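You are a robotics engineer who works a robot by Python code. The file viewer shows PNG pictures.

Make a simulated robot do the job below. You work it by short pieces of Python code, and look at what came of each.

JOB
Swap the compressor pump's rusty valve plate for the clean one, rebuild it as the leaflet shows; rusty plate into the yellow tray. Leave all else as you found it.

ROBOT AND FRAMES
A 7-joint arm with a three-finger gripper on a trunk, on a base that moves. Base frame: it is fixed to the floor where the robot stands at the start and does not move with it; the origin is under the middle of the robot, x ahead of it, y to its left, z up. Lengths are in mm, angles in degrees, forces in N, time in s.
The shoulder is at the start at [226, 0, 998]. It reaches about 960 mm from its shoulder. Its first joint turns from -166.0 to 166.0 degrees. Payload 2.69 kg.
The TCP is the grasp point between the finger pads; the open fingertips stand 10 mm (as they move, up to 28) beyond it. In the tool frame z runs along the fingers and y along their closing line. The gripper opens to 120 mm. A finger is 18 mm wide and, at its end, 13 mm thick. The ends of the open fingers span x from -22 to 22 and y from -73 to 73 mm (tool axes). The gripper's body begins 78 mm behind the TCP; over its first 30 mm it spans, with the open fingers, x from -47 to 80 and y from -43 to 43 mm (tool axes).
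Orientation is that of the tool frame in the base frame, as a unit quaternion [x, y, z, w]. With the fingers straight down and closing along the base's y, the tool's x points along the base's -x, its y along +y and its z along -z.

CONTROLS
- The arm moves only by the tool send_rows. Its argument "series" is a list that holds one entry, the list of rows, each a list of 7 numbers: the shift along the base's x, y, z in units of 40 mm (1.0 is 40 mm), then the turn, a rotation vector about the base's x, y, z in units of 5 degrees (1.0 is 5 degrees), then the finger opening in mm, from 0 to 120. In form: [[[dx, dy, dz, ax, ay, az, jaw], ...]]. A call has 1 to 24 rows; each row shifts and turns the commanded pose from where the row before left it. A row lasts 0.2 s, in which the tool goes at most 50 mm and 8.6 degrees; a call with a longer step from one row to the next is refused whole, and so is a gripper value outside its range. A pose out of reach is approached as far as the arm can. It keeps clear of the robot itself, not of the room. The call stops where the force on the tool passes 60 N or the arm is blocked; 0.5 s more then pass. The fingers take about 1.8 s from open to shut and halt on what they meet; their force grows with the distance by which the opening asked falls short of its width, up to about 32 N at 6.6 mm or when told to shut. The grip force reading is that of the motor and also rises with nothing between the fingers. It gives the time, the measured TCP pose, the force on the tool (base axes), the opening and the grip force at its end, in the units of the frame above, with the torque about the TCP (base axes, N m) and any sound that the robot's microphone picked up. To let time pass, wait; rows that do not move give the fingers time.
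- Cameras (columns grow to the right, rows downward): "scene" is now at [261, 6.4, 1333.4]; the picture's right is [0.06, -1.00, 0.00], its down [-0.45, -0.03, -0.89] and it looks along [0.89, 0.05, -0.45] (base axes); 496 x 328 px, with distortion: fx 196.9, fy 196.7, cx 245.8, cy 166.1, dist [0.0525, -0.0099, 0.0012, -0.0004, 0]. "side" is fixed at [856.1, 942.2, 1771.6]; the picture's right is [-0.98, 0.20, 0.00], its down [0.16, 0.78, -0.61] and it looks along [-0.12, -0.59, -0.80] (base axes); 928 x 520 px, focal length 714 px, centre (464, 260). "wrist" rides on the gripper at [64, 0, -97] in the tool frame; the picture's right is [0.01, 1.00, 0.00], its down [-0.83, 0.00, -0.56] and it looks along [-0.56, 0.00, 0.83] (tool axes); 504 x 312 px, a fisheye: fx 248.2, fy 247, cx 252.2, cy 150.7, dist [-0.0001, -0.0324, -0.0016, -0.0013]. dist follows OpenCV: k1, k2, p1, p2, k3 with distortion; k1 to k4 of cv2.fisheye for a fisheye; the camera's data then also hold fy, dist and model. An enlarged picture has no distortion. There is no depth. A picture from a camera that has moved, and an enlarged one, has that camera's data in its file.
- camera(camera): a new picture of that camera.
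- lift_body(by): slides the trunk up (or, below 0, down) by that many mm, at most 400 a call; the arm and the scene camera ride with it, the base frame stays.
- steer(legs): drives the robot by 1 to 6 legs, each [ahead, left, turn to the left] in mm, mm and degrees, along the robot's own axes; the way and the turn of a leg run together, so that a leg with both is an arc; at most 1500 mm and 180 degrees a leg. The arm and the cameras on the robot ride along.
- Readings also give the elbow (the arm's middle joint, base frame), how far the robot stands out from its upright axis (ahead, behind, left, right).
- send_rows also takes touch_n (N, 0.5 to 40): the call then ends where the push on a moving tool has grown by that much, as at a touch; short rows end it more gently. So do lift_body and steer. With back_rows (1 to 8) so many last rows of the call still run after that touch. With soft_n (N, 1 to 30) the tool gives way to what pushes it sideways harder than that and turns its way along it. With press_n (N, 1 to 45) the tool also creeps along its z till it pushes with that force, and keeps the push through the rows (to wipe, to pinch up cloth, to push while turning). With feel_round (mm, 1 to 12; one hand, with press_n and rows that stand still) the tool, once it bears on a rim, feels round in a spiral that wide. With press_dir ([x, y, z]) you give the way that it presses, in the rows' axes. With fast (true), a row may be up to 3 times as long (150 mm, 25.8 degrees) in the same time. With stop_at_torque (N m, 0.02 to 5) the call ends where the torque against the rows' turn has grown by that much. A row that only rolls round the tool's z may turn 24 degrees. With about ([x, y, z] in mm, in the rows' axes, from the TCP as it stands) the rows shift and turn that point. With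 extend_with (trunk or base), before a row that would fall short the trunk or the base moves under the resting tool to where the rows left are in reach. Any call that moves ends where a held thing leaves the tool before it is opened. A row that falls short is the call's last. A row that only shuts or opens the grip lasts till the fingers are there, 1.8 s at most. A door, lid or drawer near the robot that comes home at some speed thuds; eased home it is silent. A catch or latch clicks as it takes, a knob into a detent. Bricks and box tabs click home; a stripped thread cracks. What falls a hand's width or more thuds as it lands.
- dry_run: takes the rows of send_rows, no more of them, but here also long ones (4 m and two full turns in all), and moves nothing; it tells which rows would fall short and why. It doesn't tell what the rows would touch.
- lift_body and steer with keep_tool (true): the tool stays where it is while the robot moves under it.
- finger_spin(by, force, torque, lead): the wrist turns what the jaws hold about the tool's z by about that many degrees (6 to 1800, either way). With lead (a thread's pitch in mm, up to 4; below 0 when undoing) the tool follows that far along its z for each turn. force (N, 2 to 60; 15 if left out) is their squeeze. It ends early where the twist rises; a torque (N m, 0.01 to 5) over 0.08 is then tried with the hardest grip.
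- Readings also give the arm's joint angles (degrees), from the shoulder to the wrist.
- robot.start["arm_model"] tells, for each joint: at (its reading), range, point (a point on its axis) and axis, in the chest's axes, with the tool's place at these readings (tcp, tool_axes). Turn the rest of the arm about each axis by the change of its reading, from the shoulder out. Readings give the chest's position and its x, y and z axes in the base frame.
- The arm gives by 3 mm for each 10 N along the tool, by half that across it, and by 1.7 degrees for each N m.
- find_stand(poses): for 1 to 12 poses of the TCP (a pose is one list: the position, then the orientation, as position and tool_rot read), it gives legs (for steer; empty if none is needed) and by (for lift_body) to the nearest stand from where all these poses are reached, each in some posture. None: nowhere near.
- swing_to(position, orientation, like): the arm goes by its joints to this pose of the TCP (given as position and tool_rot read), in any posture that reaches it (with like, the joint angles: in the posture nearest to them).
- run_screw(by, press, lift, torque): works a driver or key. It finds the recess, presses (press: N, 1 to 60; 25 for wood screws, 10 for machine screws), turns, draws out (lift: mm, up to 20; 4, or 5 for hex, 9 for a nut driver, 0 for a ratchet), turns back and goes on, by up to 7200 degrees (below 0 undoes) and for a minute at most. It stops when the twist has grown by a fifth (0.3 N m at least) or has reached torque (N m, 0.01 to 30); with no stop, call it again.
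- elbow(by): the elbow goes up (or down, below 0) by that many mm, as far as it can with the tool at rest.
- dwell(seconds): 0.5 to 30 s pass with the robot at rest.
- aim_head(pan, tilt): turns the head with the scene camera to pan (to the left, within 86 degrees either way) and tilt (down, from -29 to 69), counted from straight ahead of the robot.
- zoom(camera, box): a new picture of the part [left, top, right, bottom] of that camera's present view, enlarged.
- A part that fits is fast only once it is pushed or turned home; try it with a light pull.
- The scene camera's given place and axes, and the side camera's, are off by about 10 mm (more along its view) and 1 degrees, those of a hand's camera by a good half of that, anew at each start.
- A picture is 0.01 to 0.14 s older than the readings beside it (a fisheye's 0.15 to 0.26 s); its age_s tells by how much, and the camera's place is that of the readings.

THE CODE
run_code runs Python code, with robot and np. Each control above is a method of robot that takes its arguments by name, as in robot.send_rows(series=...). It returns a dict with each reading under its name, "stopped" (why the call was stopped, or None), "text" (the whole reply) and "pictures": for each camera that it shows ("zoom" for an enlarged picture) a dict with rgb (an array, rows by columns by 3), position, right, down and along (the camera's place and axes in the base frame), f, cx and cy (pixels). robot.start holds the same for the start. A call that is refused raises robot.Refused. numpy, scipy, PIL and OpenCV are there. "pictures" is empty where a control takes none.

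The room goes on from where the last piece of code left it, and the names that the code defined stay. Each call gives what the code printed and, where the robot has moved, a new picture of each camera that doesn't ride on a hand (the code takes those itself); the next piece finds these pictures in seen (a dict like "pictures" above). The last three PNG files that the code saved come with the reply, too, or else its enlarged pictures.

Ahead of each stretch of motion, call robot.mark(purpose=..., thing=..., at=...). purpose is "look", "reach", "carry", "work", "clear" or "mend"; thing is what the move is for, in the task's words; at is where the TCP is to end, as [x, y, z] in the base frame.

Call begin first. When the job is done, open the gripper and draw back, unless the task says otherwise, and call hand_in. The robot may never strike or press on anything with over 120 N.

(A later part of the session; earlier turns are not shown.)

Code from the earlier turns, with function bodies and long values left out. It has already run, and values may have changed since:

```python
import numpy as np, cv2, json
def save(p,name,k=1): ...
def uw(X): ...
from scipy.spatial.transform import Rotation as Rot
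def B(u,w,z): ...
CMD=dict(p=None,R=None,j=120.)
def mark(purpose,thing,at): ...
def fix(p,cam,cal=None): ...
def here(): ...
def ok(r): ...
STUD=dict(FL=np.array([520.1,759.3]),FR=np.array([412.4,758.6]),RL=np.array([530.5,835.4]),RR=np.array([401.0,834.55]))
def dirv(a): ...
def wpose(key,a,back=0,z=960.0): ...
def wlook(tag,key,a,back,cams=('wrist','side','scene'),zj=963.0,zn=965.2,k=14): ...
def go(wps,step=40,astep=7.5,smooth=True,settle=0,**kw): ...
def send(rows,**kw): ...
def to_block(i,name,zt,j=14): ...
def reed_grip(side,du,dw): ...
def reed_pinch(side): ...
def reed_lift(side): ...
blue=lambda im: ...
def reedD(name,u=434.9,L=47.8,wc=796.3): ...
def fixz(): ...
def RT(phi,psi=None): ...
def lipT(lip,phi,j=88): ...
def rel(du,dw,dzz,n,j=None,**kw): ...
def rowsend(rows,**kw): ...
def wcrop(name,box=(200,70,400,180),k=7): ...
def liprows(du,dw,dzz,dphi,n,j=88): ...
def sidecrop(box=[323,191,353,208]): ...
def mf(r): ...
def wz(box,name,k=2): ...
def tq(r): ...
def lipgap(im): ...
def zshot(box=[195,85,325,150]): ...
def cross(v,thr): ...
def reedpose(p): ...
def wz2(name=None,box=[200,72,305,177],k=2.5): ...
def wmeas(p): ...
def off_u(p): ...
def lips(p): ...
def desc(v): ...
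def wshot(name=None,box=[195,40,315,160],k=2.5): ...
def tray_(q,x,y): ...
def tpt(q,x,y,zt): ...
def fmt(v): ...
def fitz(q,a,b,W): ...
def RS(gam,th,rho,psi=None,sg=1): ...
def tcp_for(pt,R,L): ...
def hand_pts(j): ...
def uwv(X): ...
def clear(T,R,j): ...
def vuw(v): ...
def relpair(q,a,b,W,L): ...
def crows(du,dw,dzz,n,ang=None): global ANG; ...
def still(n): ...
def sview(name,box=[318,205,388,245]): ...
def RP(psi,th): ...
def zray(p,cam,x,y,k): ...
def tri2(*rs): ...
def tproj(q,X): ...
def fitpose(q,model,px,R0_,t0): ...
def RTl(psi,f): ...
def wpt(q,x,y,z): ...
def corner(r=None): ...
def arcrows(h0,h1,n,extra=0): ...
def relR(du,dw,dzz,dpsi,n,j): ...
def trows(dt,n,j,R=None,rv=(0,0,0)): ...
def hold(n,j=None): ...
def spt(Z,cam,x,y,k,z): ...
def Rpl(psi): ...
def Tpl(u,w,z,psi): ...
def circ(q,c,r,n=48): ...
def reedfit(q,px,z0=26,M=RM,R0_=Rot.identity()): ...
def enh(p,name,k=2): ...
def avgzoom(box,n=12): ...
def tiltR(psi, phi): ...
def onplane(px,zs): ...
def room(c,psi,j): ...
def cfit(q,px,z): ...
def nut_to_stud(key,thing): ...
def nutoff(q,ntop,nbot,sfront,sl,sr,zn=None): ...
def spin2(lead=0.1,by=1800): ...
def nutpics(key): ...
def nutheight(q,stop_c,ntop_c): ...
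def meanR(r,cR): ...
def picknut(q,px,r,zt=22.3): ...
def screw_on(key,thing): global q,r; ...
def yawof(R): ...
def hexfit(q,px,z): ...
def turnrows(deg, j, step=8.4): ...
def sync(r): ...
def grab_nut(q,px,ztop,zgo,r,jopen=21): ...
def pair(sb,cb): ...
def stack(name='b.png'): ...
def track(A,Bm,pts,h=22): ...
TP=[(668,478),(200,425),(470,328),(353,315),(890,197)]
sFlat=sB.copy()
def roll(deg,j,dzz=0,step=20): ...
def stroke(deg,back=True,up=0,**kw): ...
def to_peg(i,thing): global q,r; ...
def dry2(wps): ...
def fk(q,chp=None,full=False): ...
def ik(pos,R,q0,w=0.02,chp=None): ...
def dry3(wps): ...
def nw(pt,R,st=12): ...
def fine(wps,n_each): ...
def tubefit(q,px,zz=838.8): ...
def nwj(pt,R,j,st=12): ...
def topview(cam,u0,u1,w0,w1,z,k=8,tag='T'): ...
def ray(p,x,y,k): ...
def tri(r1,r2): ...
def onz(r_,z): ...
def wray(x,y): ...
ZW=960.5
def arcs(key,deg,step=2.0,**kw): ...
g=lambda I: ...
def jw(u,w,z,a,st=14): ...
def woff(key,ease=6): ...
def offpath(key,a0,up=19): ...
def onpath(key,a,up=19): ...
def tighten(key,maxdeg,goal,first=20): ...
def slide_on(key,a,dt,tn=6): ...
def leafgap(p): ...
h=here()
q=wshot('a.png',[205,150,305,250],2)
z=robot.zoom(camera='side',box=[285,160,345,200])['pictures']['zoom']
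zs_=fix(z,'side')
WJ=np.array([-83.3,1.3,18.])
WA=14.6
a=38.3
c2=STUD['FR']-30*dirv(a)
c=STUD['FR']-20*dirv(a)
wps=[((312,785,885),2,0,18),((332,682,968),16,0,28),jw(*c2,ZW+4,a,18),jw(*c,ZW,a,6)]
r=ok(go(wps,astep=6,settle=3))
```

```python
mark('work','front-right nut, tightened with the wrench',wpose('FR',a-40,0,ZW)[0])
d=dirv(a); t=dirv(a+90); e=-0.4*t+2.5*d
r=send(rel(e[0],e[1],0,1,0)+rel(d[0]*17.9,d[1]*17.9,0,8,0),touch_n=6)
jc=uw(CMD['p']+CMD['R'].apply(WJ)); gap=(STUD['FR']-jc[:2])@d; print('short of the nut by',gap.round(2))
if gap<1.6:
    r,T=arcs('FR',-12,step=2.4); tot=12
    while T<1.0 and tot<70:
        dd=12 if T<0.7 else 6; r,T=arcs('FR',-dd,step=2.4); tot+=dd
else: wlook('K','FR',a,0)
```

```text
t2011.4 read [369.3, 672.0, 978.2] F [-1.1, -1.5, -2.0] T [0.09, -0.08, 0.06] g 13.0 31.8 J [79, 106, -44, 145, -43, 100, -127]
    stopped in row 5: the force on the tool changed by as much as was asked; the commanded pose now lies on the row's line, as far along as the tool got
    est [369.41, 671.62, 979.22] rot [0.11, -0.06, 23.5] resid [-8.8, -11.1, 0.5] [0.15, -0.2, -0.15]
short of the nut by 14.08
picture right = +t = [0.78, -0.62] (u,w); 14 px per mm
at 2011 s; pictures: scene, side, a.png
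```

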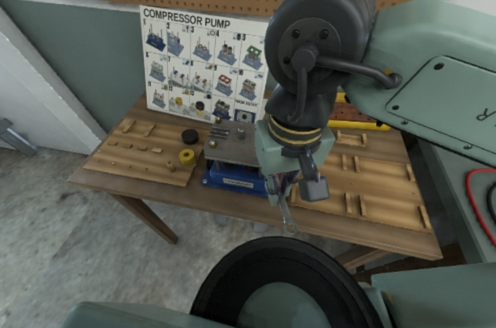

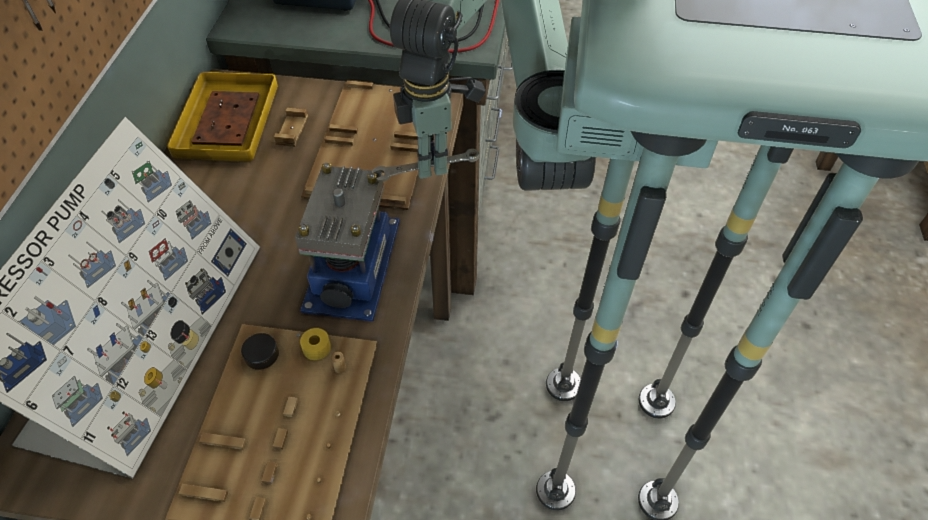

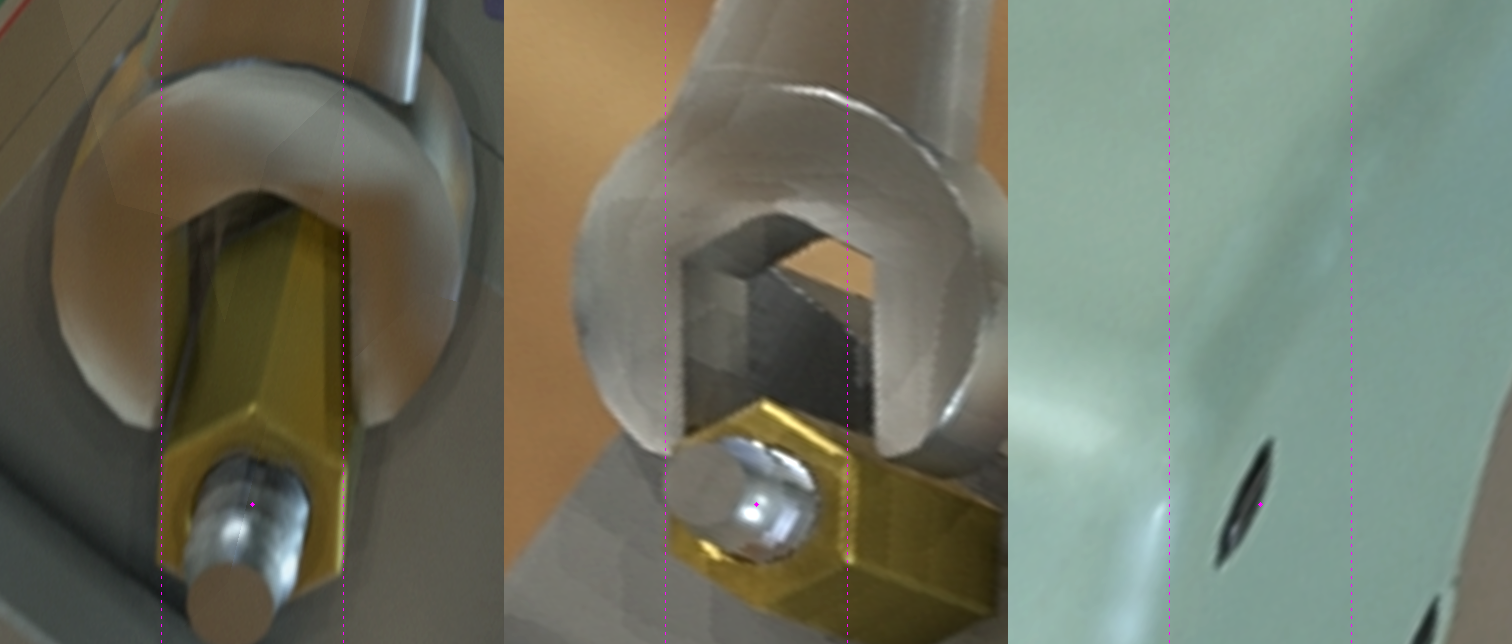

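```python
gap=slide_on('FR',a,0.4)
if gap<1.6:
    r,T=arcs('FR',-12,step=2.4); tot=12
    while T<1.0 and tot<70:
        dd=12 if T<0.7 else 6; r,T=arcs('FR',-dd,step=2.4); tot+=dd
else: wlook('K','FR',a,0)
```

```text
t2011.7 read [369.3, 672.0, 978.2] F [-0.3, -0.8, -1.6] T [0.06, 0.01, 0.02] g 13.0 32.3 J [79, 106, -44, 145, -43, 100, -127]
    est [369.35, 670.9, 979.22] rot [0.11, -0.06, 23.5] resid [-0.1, 0.5, -0.2] [0.17, -0.14, -0.14]
t2012.9 read [369.5, 672.0, 978.0] F [-1.2, -1.2, -1.0] T [0.0, -0.05, -0.06] g 13.0 31.9 J [78, 106, -44, 145, -43, 100, -126]
    stopped in row 3: the force on the tool changed by as much as was asked; the commanded pose now lies on the row's line, as far along as the tool got
    est [369.56, 671.31, 978.74] rot [0.17, -0.09, 23.44] resid [-9.1, -11.2, -0.8] [0.15, -0.13, -0.18]
short of the nut by 14.27
picture right = +t = [0.78, -0.62] (u,w); 14 px per mm
at 2013 s; pictures: scene, side, a.png
```

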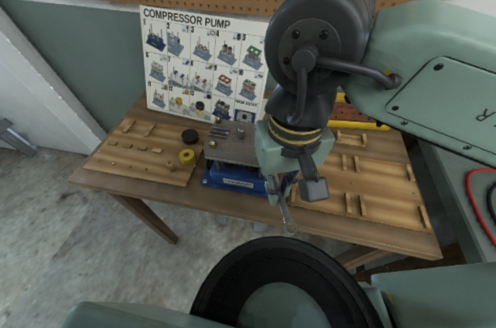

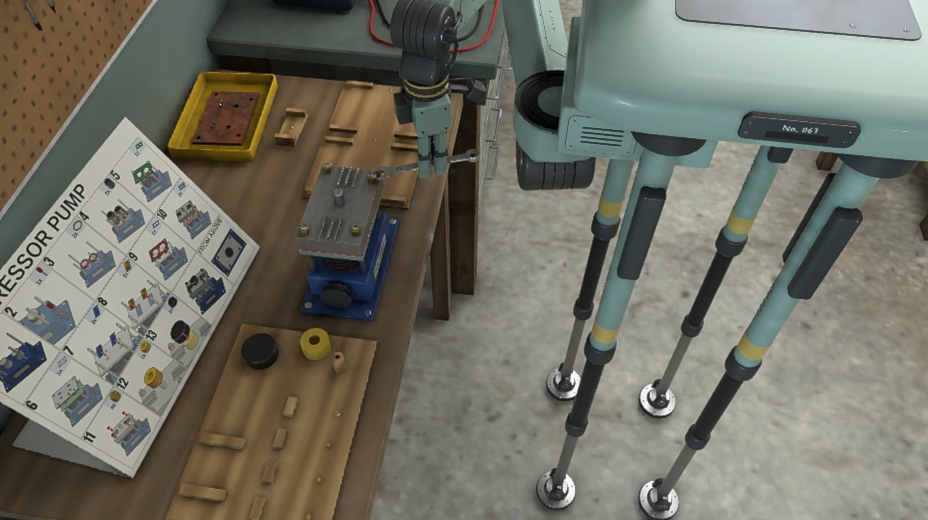

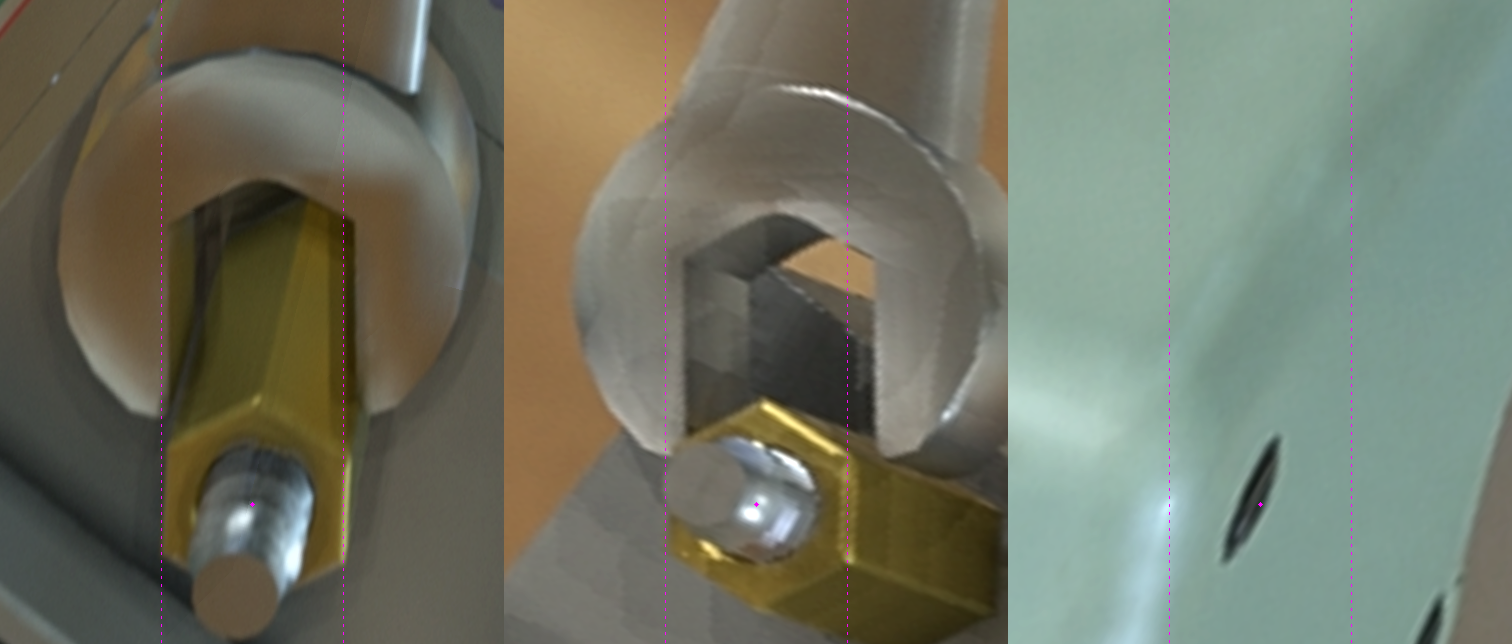

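```python
X=B(*(STUD['FR']-5*dirv(a)),963); p=robot.camera(camera='wrist')['pictures']['wrist']; v=X-p['position']; x_,y_,z_=v@p['right'],v@p['down'],v@p['along']
th_=np.arctan2(np.hypot(x_,y_),z_); rr=th_*(1-0.0324*th_**4); px_=252.2+248.2*rr*x_/np.hypot(x_,y_); py_=150.7+247*rr*y_/np.hypot(x_,y_); print(px_,py_)
q=wshot('a.png',[int(px_-22),int(py_-22),int(px_+22),int(py_+22)],2)
z=robot.zoom(camera='side',box=[360,166,392,186])['pictures']['zoom']; save(z,'b.png',1.3)
```

```text
256.38381177163484 239.47254933518886
at 2013 s; pictures: a.png, b.png
```

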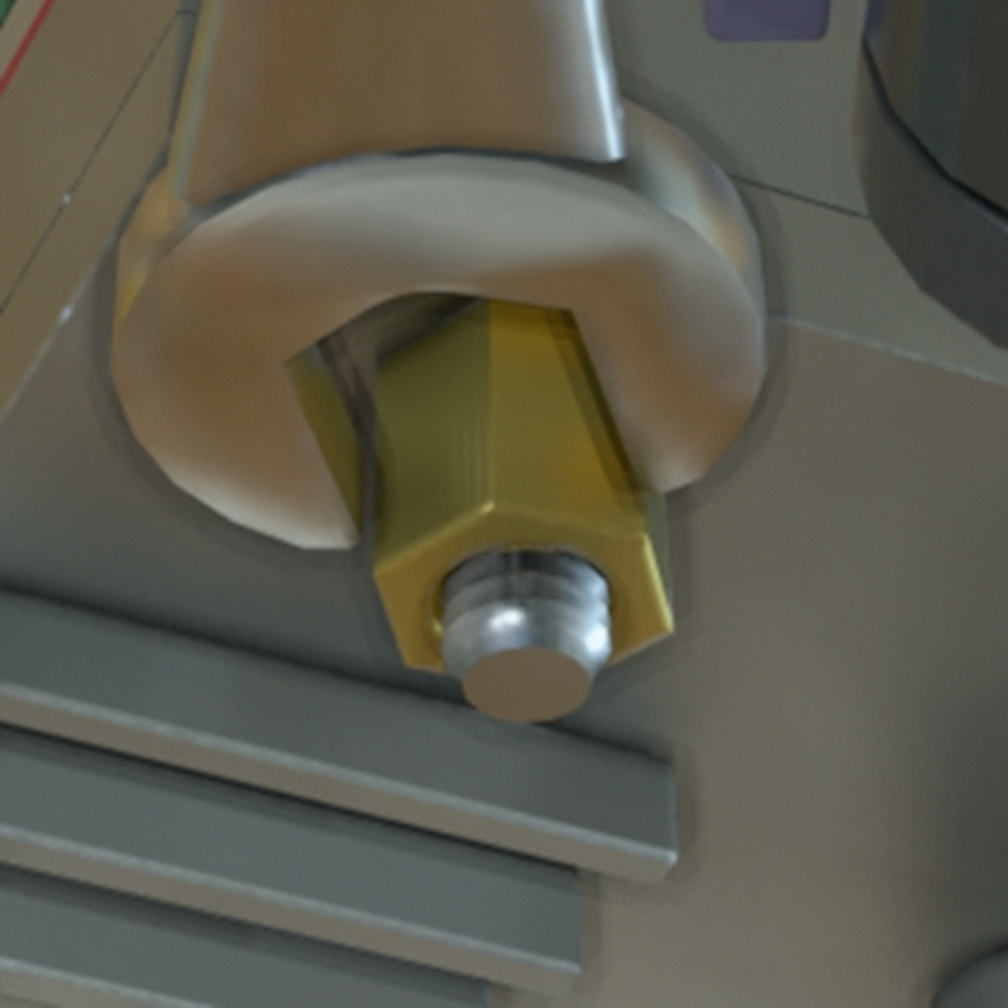

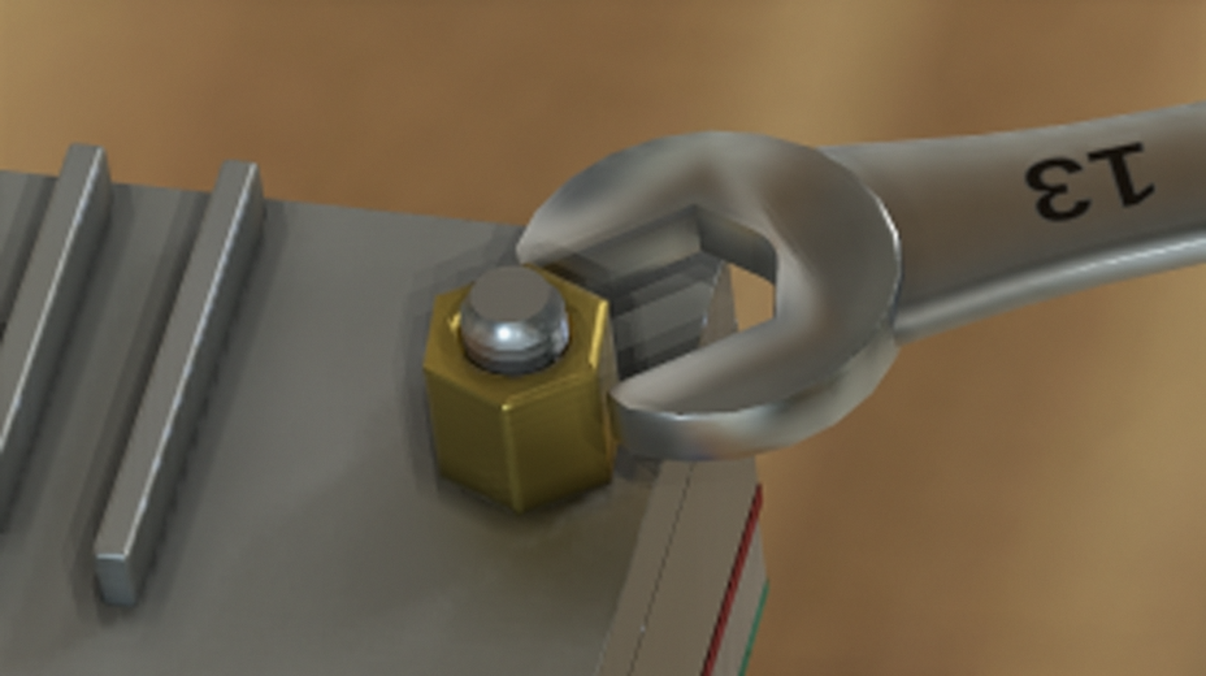

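```python
e=0.9*t-1.0*d; r=send(rel(e[0],e[1],0.3,1,0)+hold(1,0))
jc=uw(CMD['p']+CMD['R'].apply(WJ)); L=(STUD['FR']-jc[:2])@d+0.3
r=send(rel(d[0]*L,d[1]*L,0,7,0),touch_n=7)
jc=uw(CMD['p']+CMD['R'].apply(WJ)); gap=(STUD['FR']-jc[:2])@d; print('short of the nut by',gap.round(2))
if gap<1.6:
    r,T=arcs('FR',-12,step=2.4); tot=12
    while T<1.0 and tot<70:
        dd=12 if T<0.7 else 6; r,T=arcs('FR',-dd,step=2.4); tot+=dd
else: q=wshot('a.png',[int(px_-22),int(py_-22),int(px_+22),int(py_+22)],2)
```

```text
t2013.3 read [369.4, 672.0, 978.0] F [0.2, -0.9, 0.2] T [0.04, 0.01, 0.0] g 13.0 31.6 J [78, 106, -44, 145, -43, 100, -126]
    est [369.65, 669.96, 979.04] rot [0.17, -0.09, 23.44] resid [-0.2, 1.4, -0.6] [0.04, -0.06, -0.11]
t2014.4 read [370.0, 671.3, 977.5] F [-1.3, -0.5, -1.0] T [-0.03, -0.02, -0.07] g 13.0 32.1 J [78, 106, -44, 145, -43, 100, -126]
    stopped in row 3: the force on the tool changed by as much as was asked; the commanded pose now lies on the row's line, as far along as the tool got
    est [369.86, 671.15, 978.55] rot [0.2, -0.16, 23.33] resid [-10.0, -10.6, -1.1] [0.04, -0.27, -0.42]
short of the nut by 14.26
at 2014 s; pictures: scene, side, a.png
```

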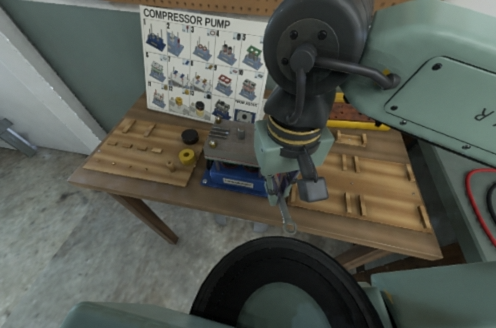

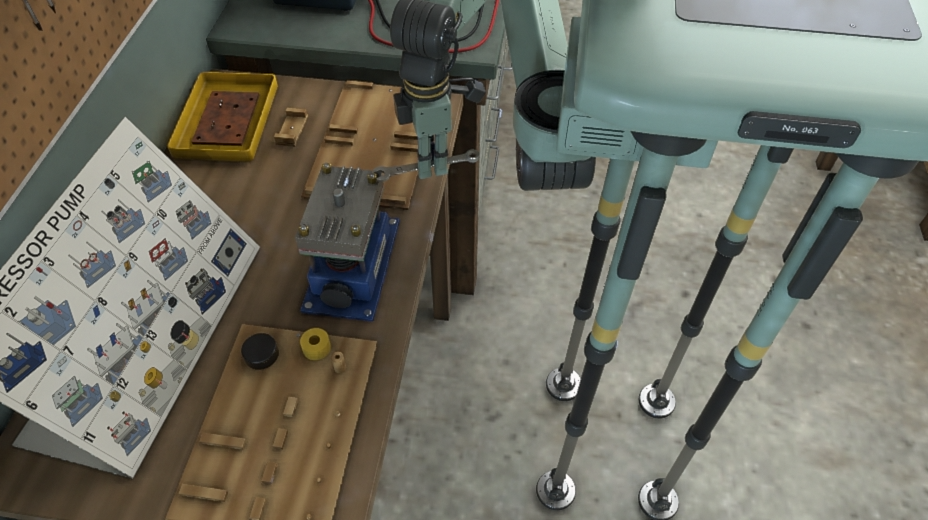

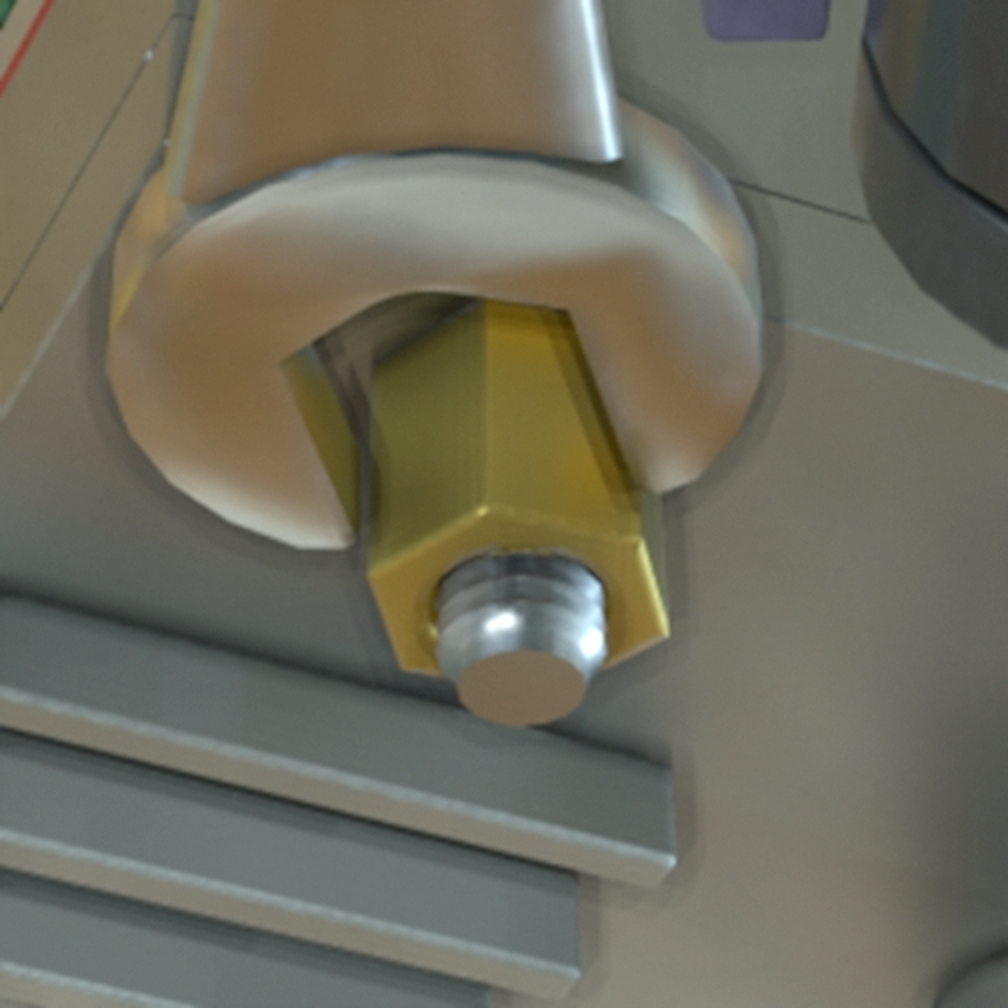

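```python
e=-3.5*d; r=send(rel(e[0],e[1],0.8,2,0)+hold(2,0))
wlook('K','FR',a,18,zj=ZW+3,cams=('wrist','side'))
q=wshot('b.png',[int(px_-22),int(py_-20),int(px_+22),int(py_+24)],2)
```

```text
t2015.2 read [369.0, 668.7, 978.6] F [0.3, 0.1, -0.4] T [-0.02, -0.06, 0.03] g 13.0 32.1 J [78, 106, -44, 145, -42, 100, -126]
    mean force: [0.02, -0.26, -0.67]
    est [368.34, 668.83, 979.12] rot [0.2, -0.17, 23.38] resid [1.3, 0.6, -0.6] [0.03, -0.08, 0.22]
picture right = +t = [0.78, -0.62] (u,w); 14 px per mm
at 2015 s; pictures: scene, side, a.png, b.png
```

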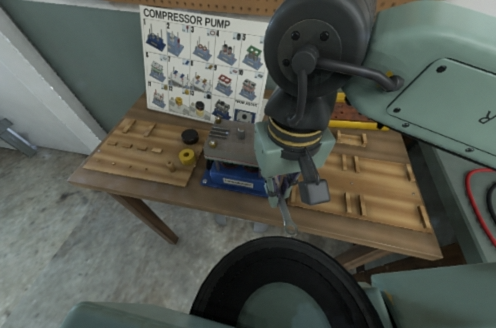

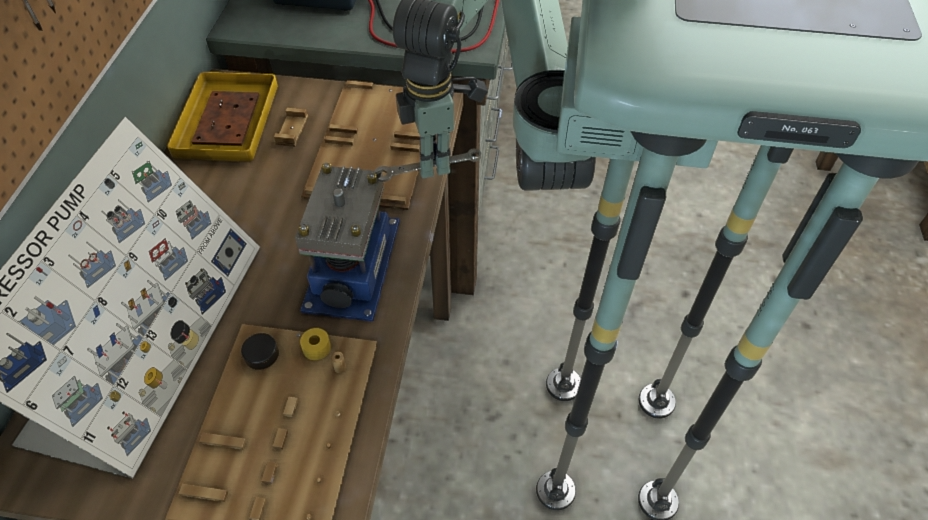

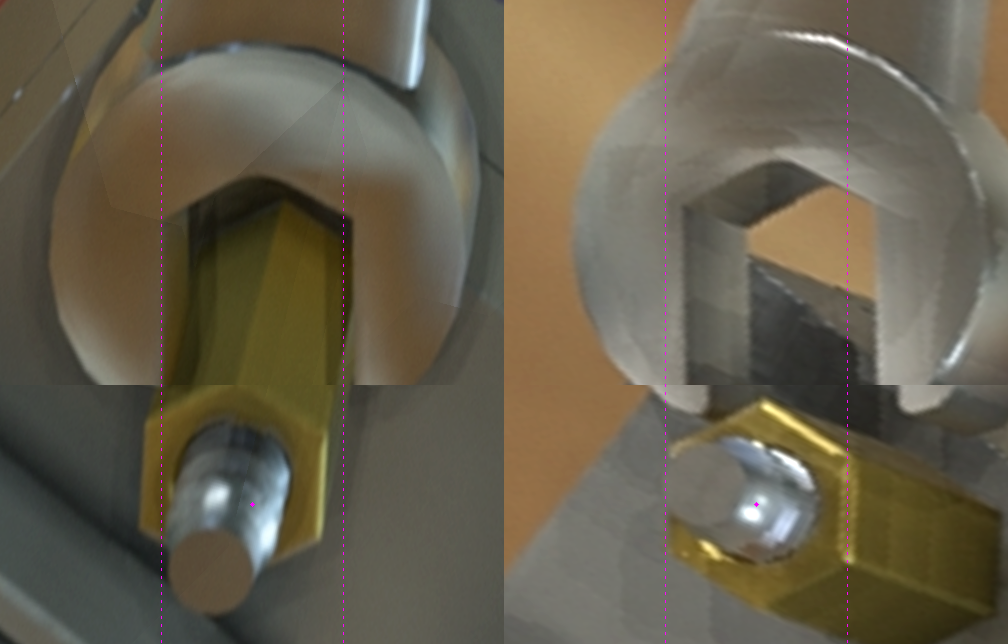

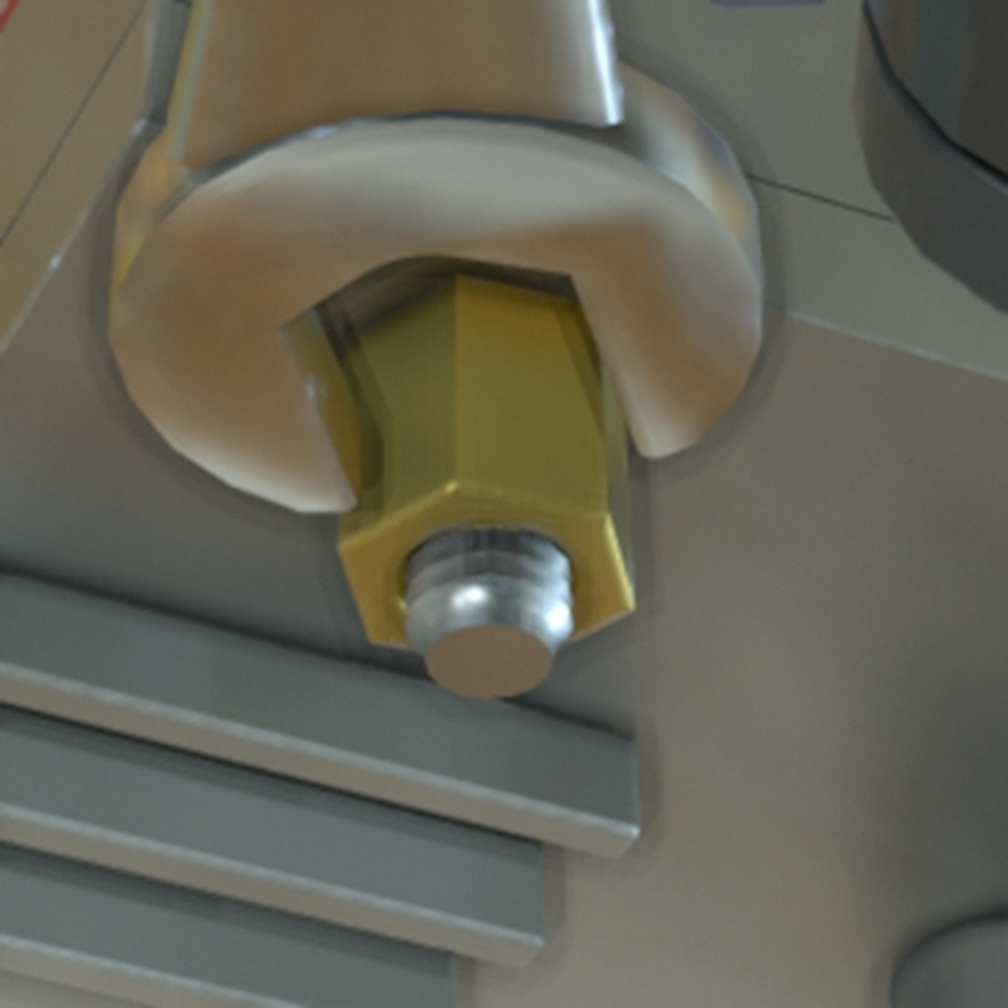

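```python
def sweep_on(key,a,off):
    d=dirv(a); t=dirv(a+90); jc=uw(CMD['p']+CMD['R'].apply(WJ)); gap=(STUD[key]-jc[:2])@d; s=np.sign(off)
    e1=(gap-13.8)*d-(off-s*0.9)*t; e2=2.6*d-s*1.9*t; e3=(13.8-2.6+0.2)*d+s*1.0*t
    r=send(rel(e1[0],e1[1],0,2,0)+rel(e2[0],e2[1],0,4,0)+rel(e3[0],e3[1],0,5,0),touch_n=10)
    jc=uw(CMD['p']+CMD['R'].apply(WJ)); gap=(STUD[key]-jc[:2])@d; print('short of the nut by',gap.round(2)); return gap
gap=sweep_on('FR',a,1.6)
if gap<1.6:
    r,T=arcs('FR',-12,step=2.4); tot=12
    while T<1.0 and tot<70:
        dd=12 if T<0.7 else 6; r,T=arcs('FR',-dd,step=2.4); tot+=dd
else: q=wshot('a.png',[int(px_-22),int(py_-22),int(px_+22),int(py_+22)],2)
```

```text
t2017.8 read [373.3, 676.6, 979.5] F [0.8, -1.0, 0.0] T [0.03, 0.09, 0.07] g 13.0 31.8 J [77, 106, -45, 144, -43, 100, -126]
    stopped in row 10: the force on the tool changed by as much as was asked; the commanded pose now lies on the row's line, as far along as the tool got
    est [373.28, 676.65, 979.67] rot [0.28, -0.17, 23.42] resid [-4.5, -6.7, 0.6] [0.43, -0.05, 0.23]
short of the nut by 7.82
at 2018 s; pictures: scene, side, a.png
```

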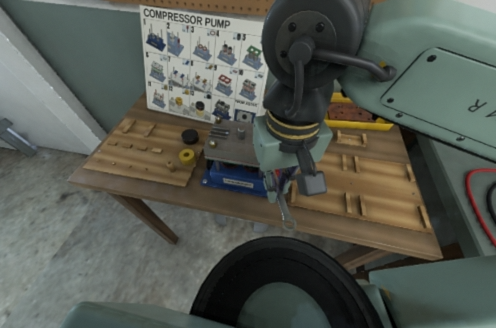

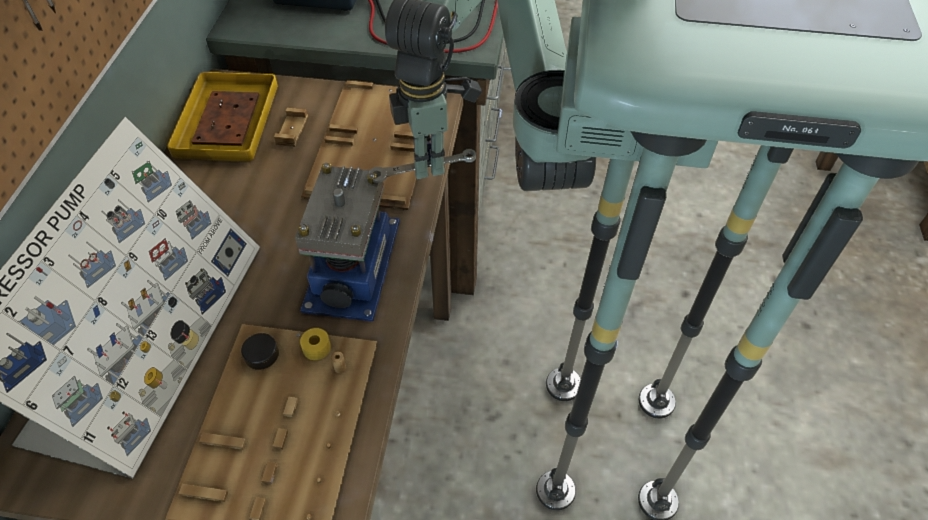

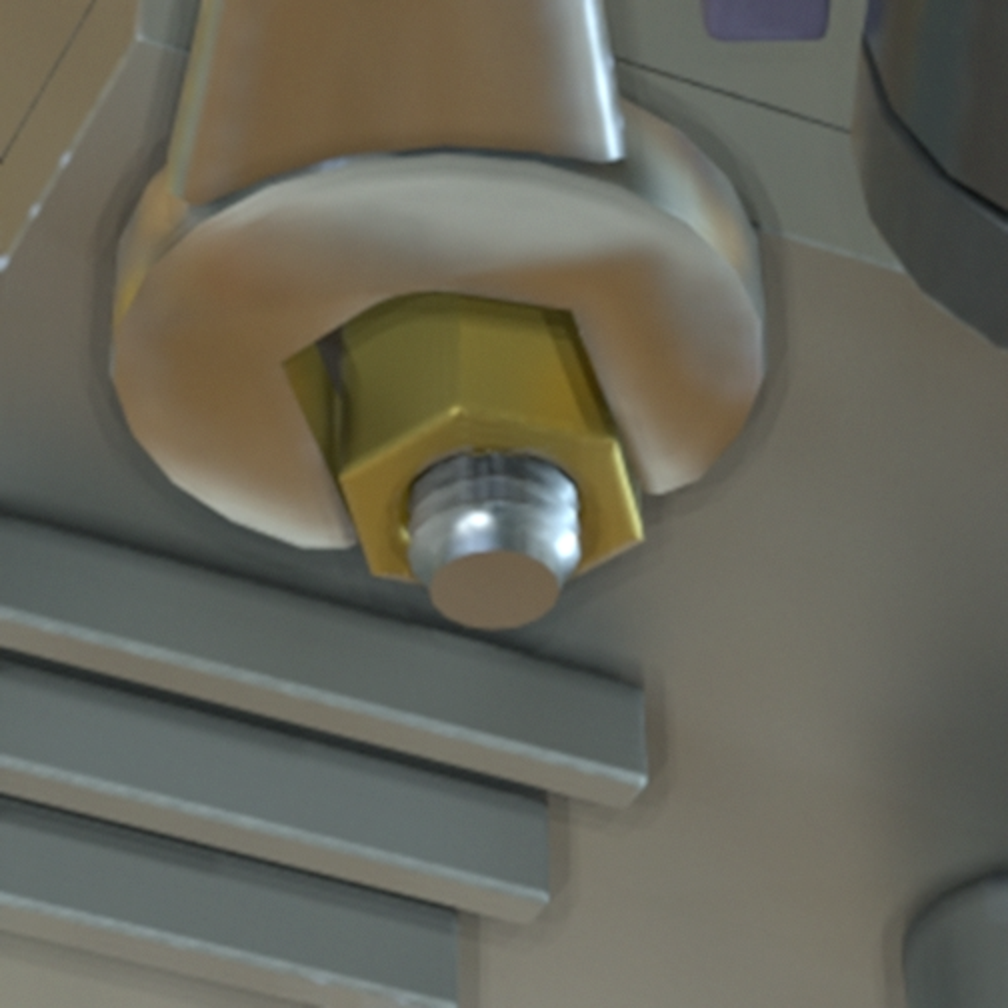

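```python
L=gap+0.1; r=send(rel(d[0]*L,d[1]*L,-0.5,4,0),touch_n=7)
jc=uw(CMD['p']+CMD['R'].apply(WJ)); gap=(STUD['FR']-jc[:2])@d; print('short of the nut by',gap.round(2))
if gap<1.8:
    r,T=arcs('FR',-12,step=2.4); tot=12
    while T<1.0 and tot<70:
        dd=12 if T<0.7 else 6; r,T=arcs('FR',-dd,step=2.4); tot+=dd
a1=yawof(Rot.from_quat(r['tool_rot']))+WA
wlook('K','FR',a1,0,cams=('wrist','side'))
```

```text
t2018.9 read [373.2, 676.7, 979.4] F [-1.1, -2.5, 0.1] T [0.0, 0.07, -0.02] g 13.0 32.6 J [77, 106, -45, 144, -44, 100, -126]
    stopped in row 3: the force on the tool changed by as much as was asked; the commanded pose now lies on the row's line, as far along as the tool got
    est [373.46, 677.04, 979.6] rot [0.32, -0.14, 23.45] resid [-4.8, -5.8, 0.4] [0.3, 0.07, 0.2]
short of the nut by 7.41
picture right = +t = [0.79, -0.62] (u,w); 14 px per mm
at 2019 s; pictures: scene, side, a.png
```

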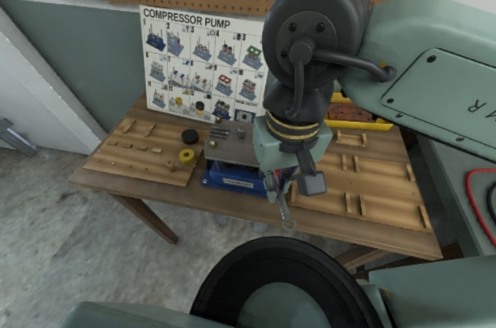

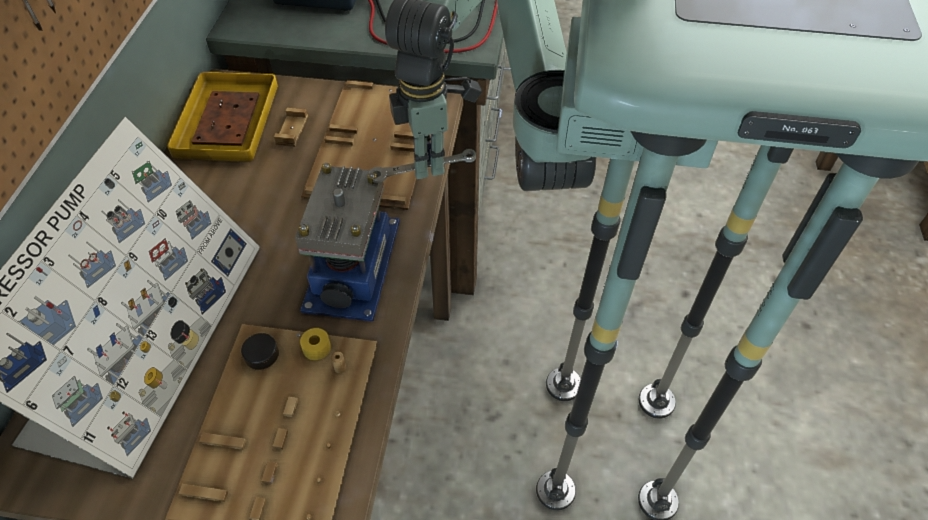

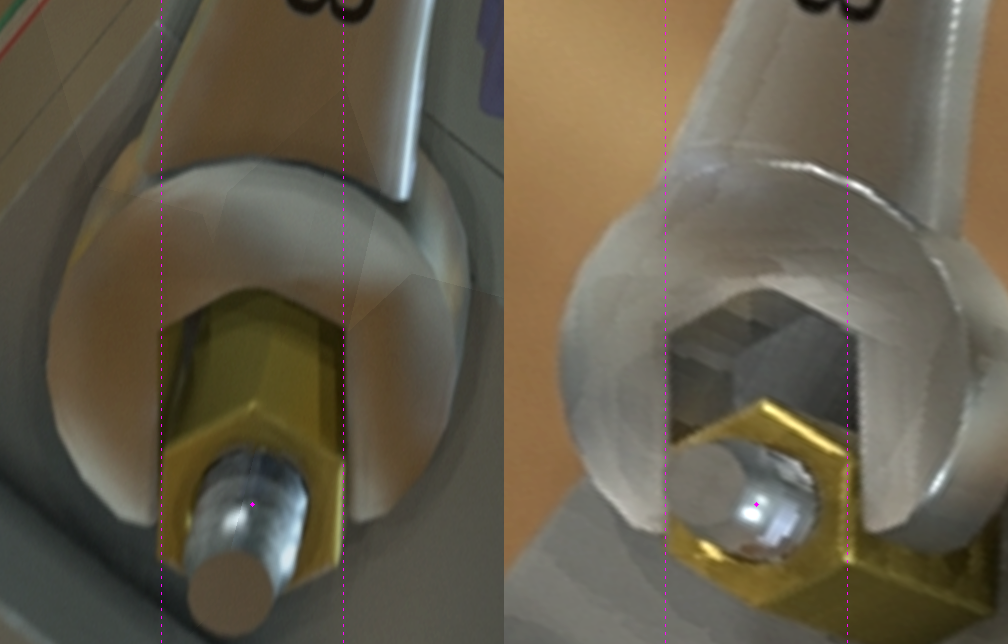

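```python
e=-1.3*t-0.8*d; r=send(rel(e[0],e[1],0,1,0)+hold(2,0)); F=mf(r); print(F[:2]@d,F[:2]@t)
jc=uw(CMD['p']+CMD['R'].apply(WJ)); L=(STUD['FR']-jc[:2])@d+0.1
r=send(rel(d[0]*L,d[1]*L,-0.5,4,0),touch_n=9)
jc=uw(CMD['p']+CMD['R'].apply(WJ)); gap=(STUD['FR']-jc[:2])@d; print('short of the nut by',gap.round(2))
wlook('K','FR',a,0,cams=('wrist','side'))
```

```text
t2019.6 read [372.5, 677.6, 979.0] F [4.5, -4.4, -2.9] T [0.23, 0.04, 0.13] g 13.0 32.3 J [77, 106, -45, 144, -44, 100, -127]
    mean force: [-2.23, 4.52, -3.0]
    est [371.94, 677.21, 979.6] rot [0.32, -0.14, 23.45] (loaded)
-0.5939904194565948 5.056399448381604
t2020.8 read [372.5, 677.6, 979.2] F [1.3, -5.4, 0.5] T [0.01, -0.03, -0.05] g 13.0 31.8 J [77, 106, -45, 144, -44, 100, -126]
    stopped in row 3: the force on the tool changed by as much as was asked; the commanded pose now lies on the row's line, as far along as the tool got
    est [372.58, 678.21, 979.49] rot [0.36, -0.12, 23.51] resid [-4.8, -5.3, 0.2] [0.3, 0.15, 0.49]
short of the nut by 7.02
picture right = +t = [0.78, -0.62] (u,w); 14 px per mm
at 2021 s; pictures: scene, side, a.png
```

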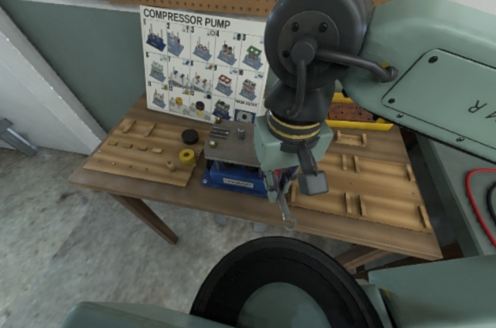

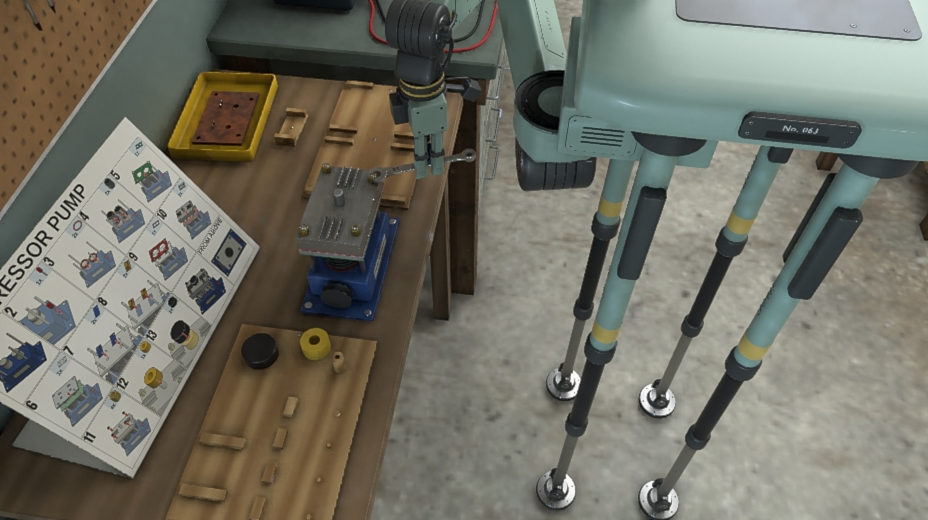

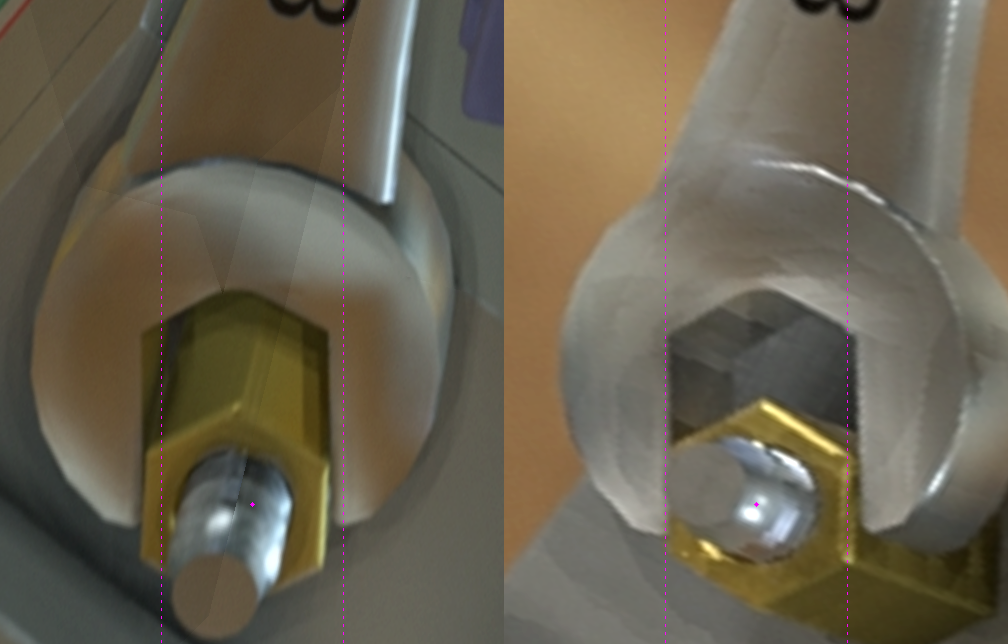

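```python
e=0.9*t-0.6*d; c=B(*STUD['FR'],0); p=CMD['p']+B(e[0],e[1],0); Rz=Rot.from_euler('z',-3,degrees=True); dp=c+Rz.apply(p-c)-CMD['p']
r=send([[*(dp/80),0,0,-3/10,0]]*2); a=35.3; d=dirv(a); t=dirv(a+90)
jc=uw(CMD['p']+CMD['R'].apply(WJ)); L=(STUD['FR']-jc[:2])@d+0.1
r=send(rel(d[0]*L,d[1]*L,-0.5,4,0),touch_n=9)
jc=uw(CMD['p']+CMD['R'].apply(WJ)); gap=(STUD['FR']-jc[:2])@d; print('short of the nut by',gap.round(2))
if gap<1.8:
    r,T=arcs('FR',-10,step=2.5); tot=10
    while T<1.0 and tot<70:
        dd=12 if T<0.7 else 6; r,T=arcs('FR',-dd,step=2.4); tot+=dd
a1=yawof(Rot.from_quat(r['tool_rot']))+WA
wlook('K','FR',a1,0,cams=('wrist','side'))
```

```text
t2021.5 read [377.4, 676.1, 978.9] F [2.2, -1.9, 0.4] T [-0.04, 0.06, 0.2] g 13.0 31.6 J [77, 107, -45, 144, -43, 99, -123]
    est [377.23, 675.22, 979.49] rot [0.36, -0.11, 20.51] (loaded)
t2022.7 read [380.6, 681.0, 979.8] F [1.3, -2.1, -0.9] T [0.0, 0.01, 0.14] g 13.0 31.9 J [76, 108, -46, 144, -44, 99, -123]
    est [381.69, 681.52, 978.99] rot [0.36, -0.11, 20.51] (loaded)
short of the nut by -0.1
t2023.8 read [393.1, 676.8, 979.1] F [-4.5, -2.9, 0.2] T [0.01, -0.07, 0.55] g 13.0 31.5 J [77, 112, -46, 144, -42, 95, -114]
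    est [395.54, 677.36, 978.99] rot [0.37, -0.07, 10.51] (loaded)
    jaw angle 26.3 torque about nut 0.86
t2024.8 read [400.3, 675.3, 979.5] F [-4.6, -2.9, 0.3] T [-0.08, -0.07, 0.61] g 13.0 32.4 J [74, 112, -46, 144, -42, 94, -106]
    est [404.13, 676.04, 978.99] rot [0.37, -0.06, 4.51] (loaded)
    jaw angle 20.2 torque about nut 0.96
t2025.8 read [409.1, 673.6, 978.6] F [-4.5, -2.5, -0.6] T [-0.15, -0.03, 0.57] g 13.6 32.2 J [72, 112, -47, 144, -42, 95, -97]
    est [412.8, 675.63, 978.99] rot [0.37, -0.04, -1.49] (loaded)
    jaw angle 14.3 torque about nut 0.95
t2027.0 read [418.7, 675.3, 979.1] F [-5.3, -4.8, 0.8] T [0.21, -0.09, 0.6] g 13.6 32.0 J [69, 112, -47, 144, -43, 95, -89]
    est [421.47, 676.12, 978.99] rot [0.37, -0.02, -7.49] (loaded)
    jaw angle 8.2 torque about nut 1.08
picture right = +t = [0.99, -0.14] (u,w); 14 px per mm
at 2027 s; pictures: scene, side, a.png
```

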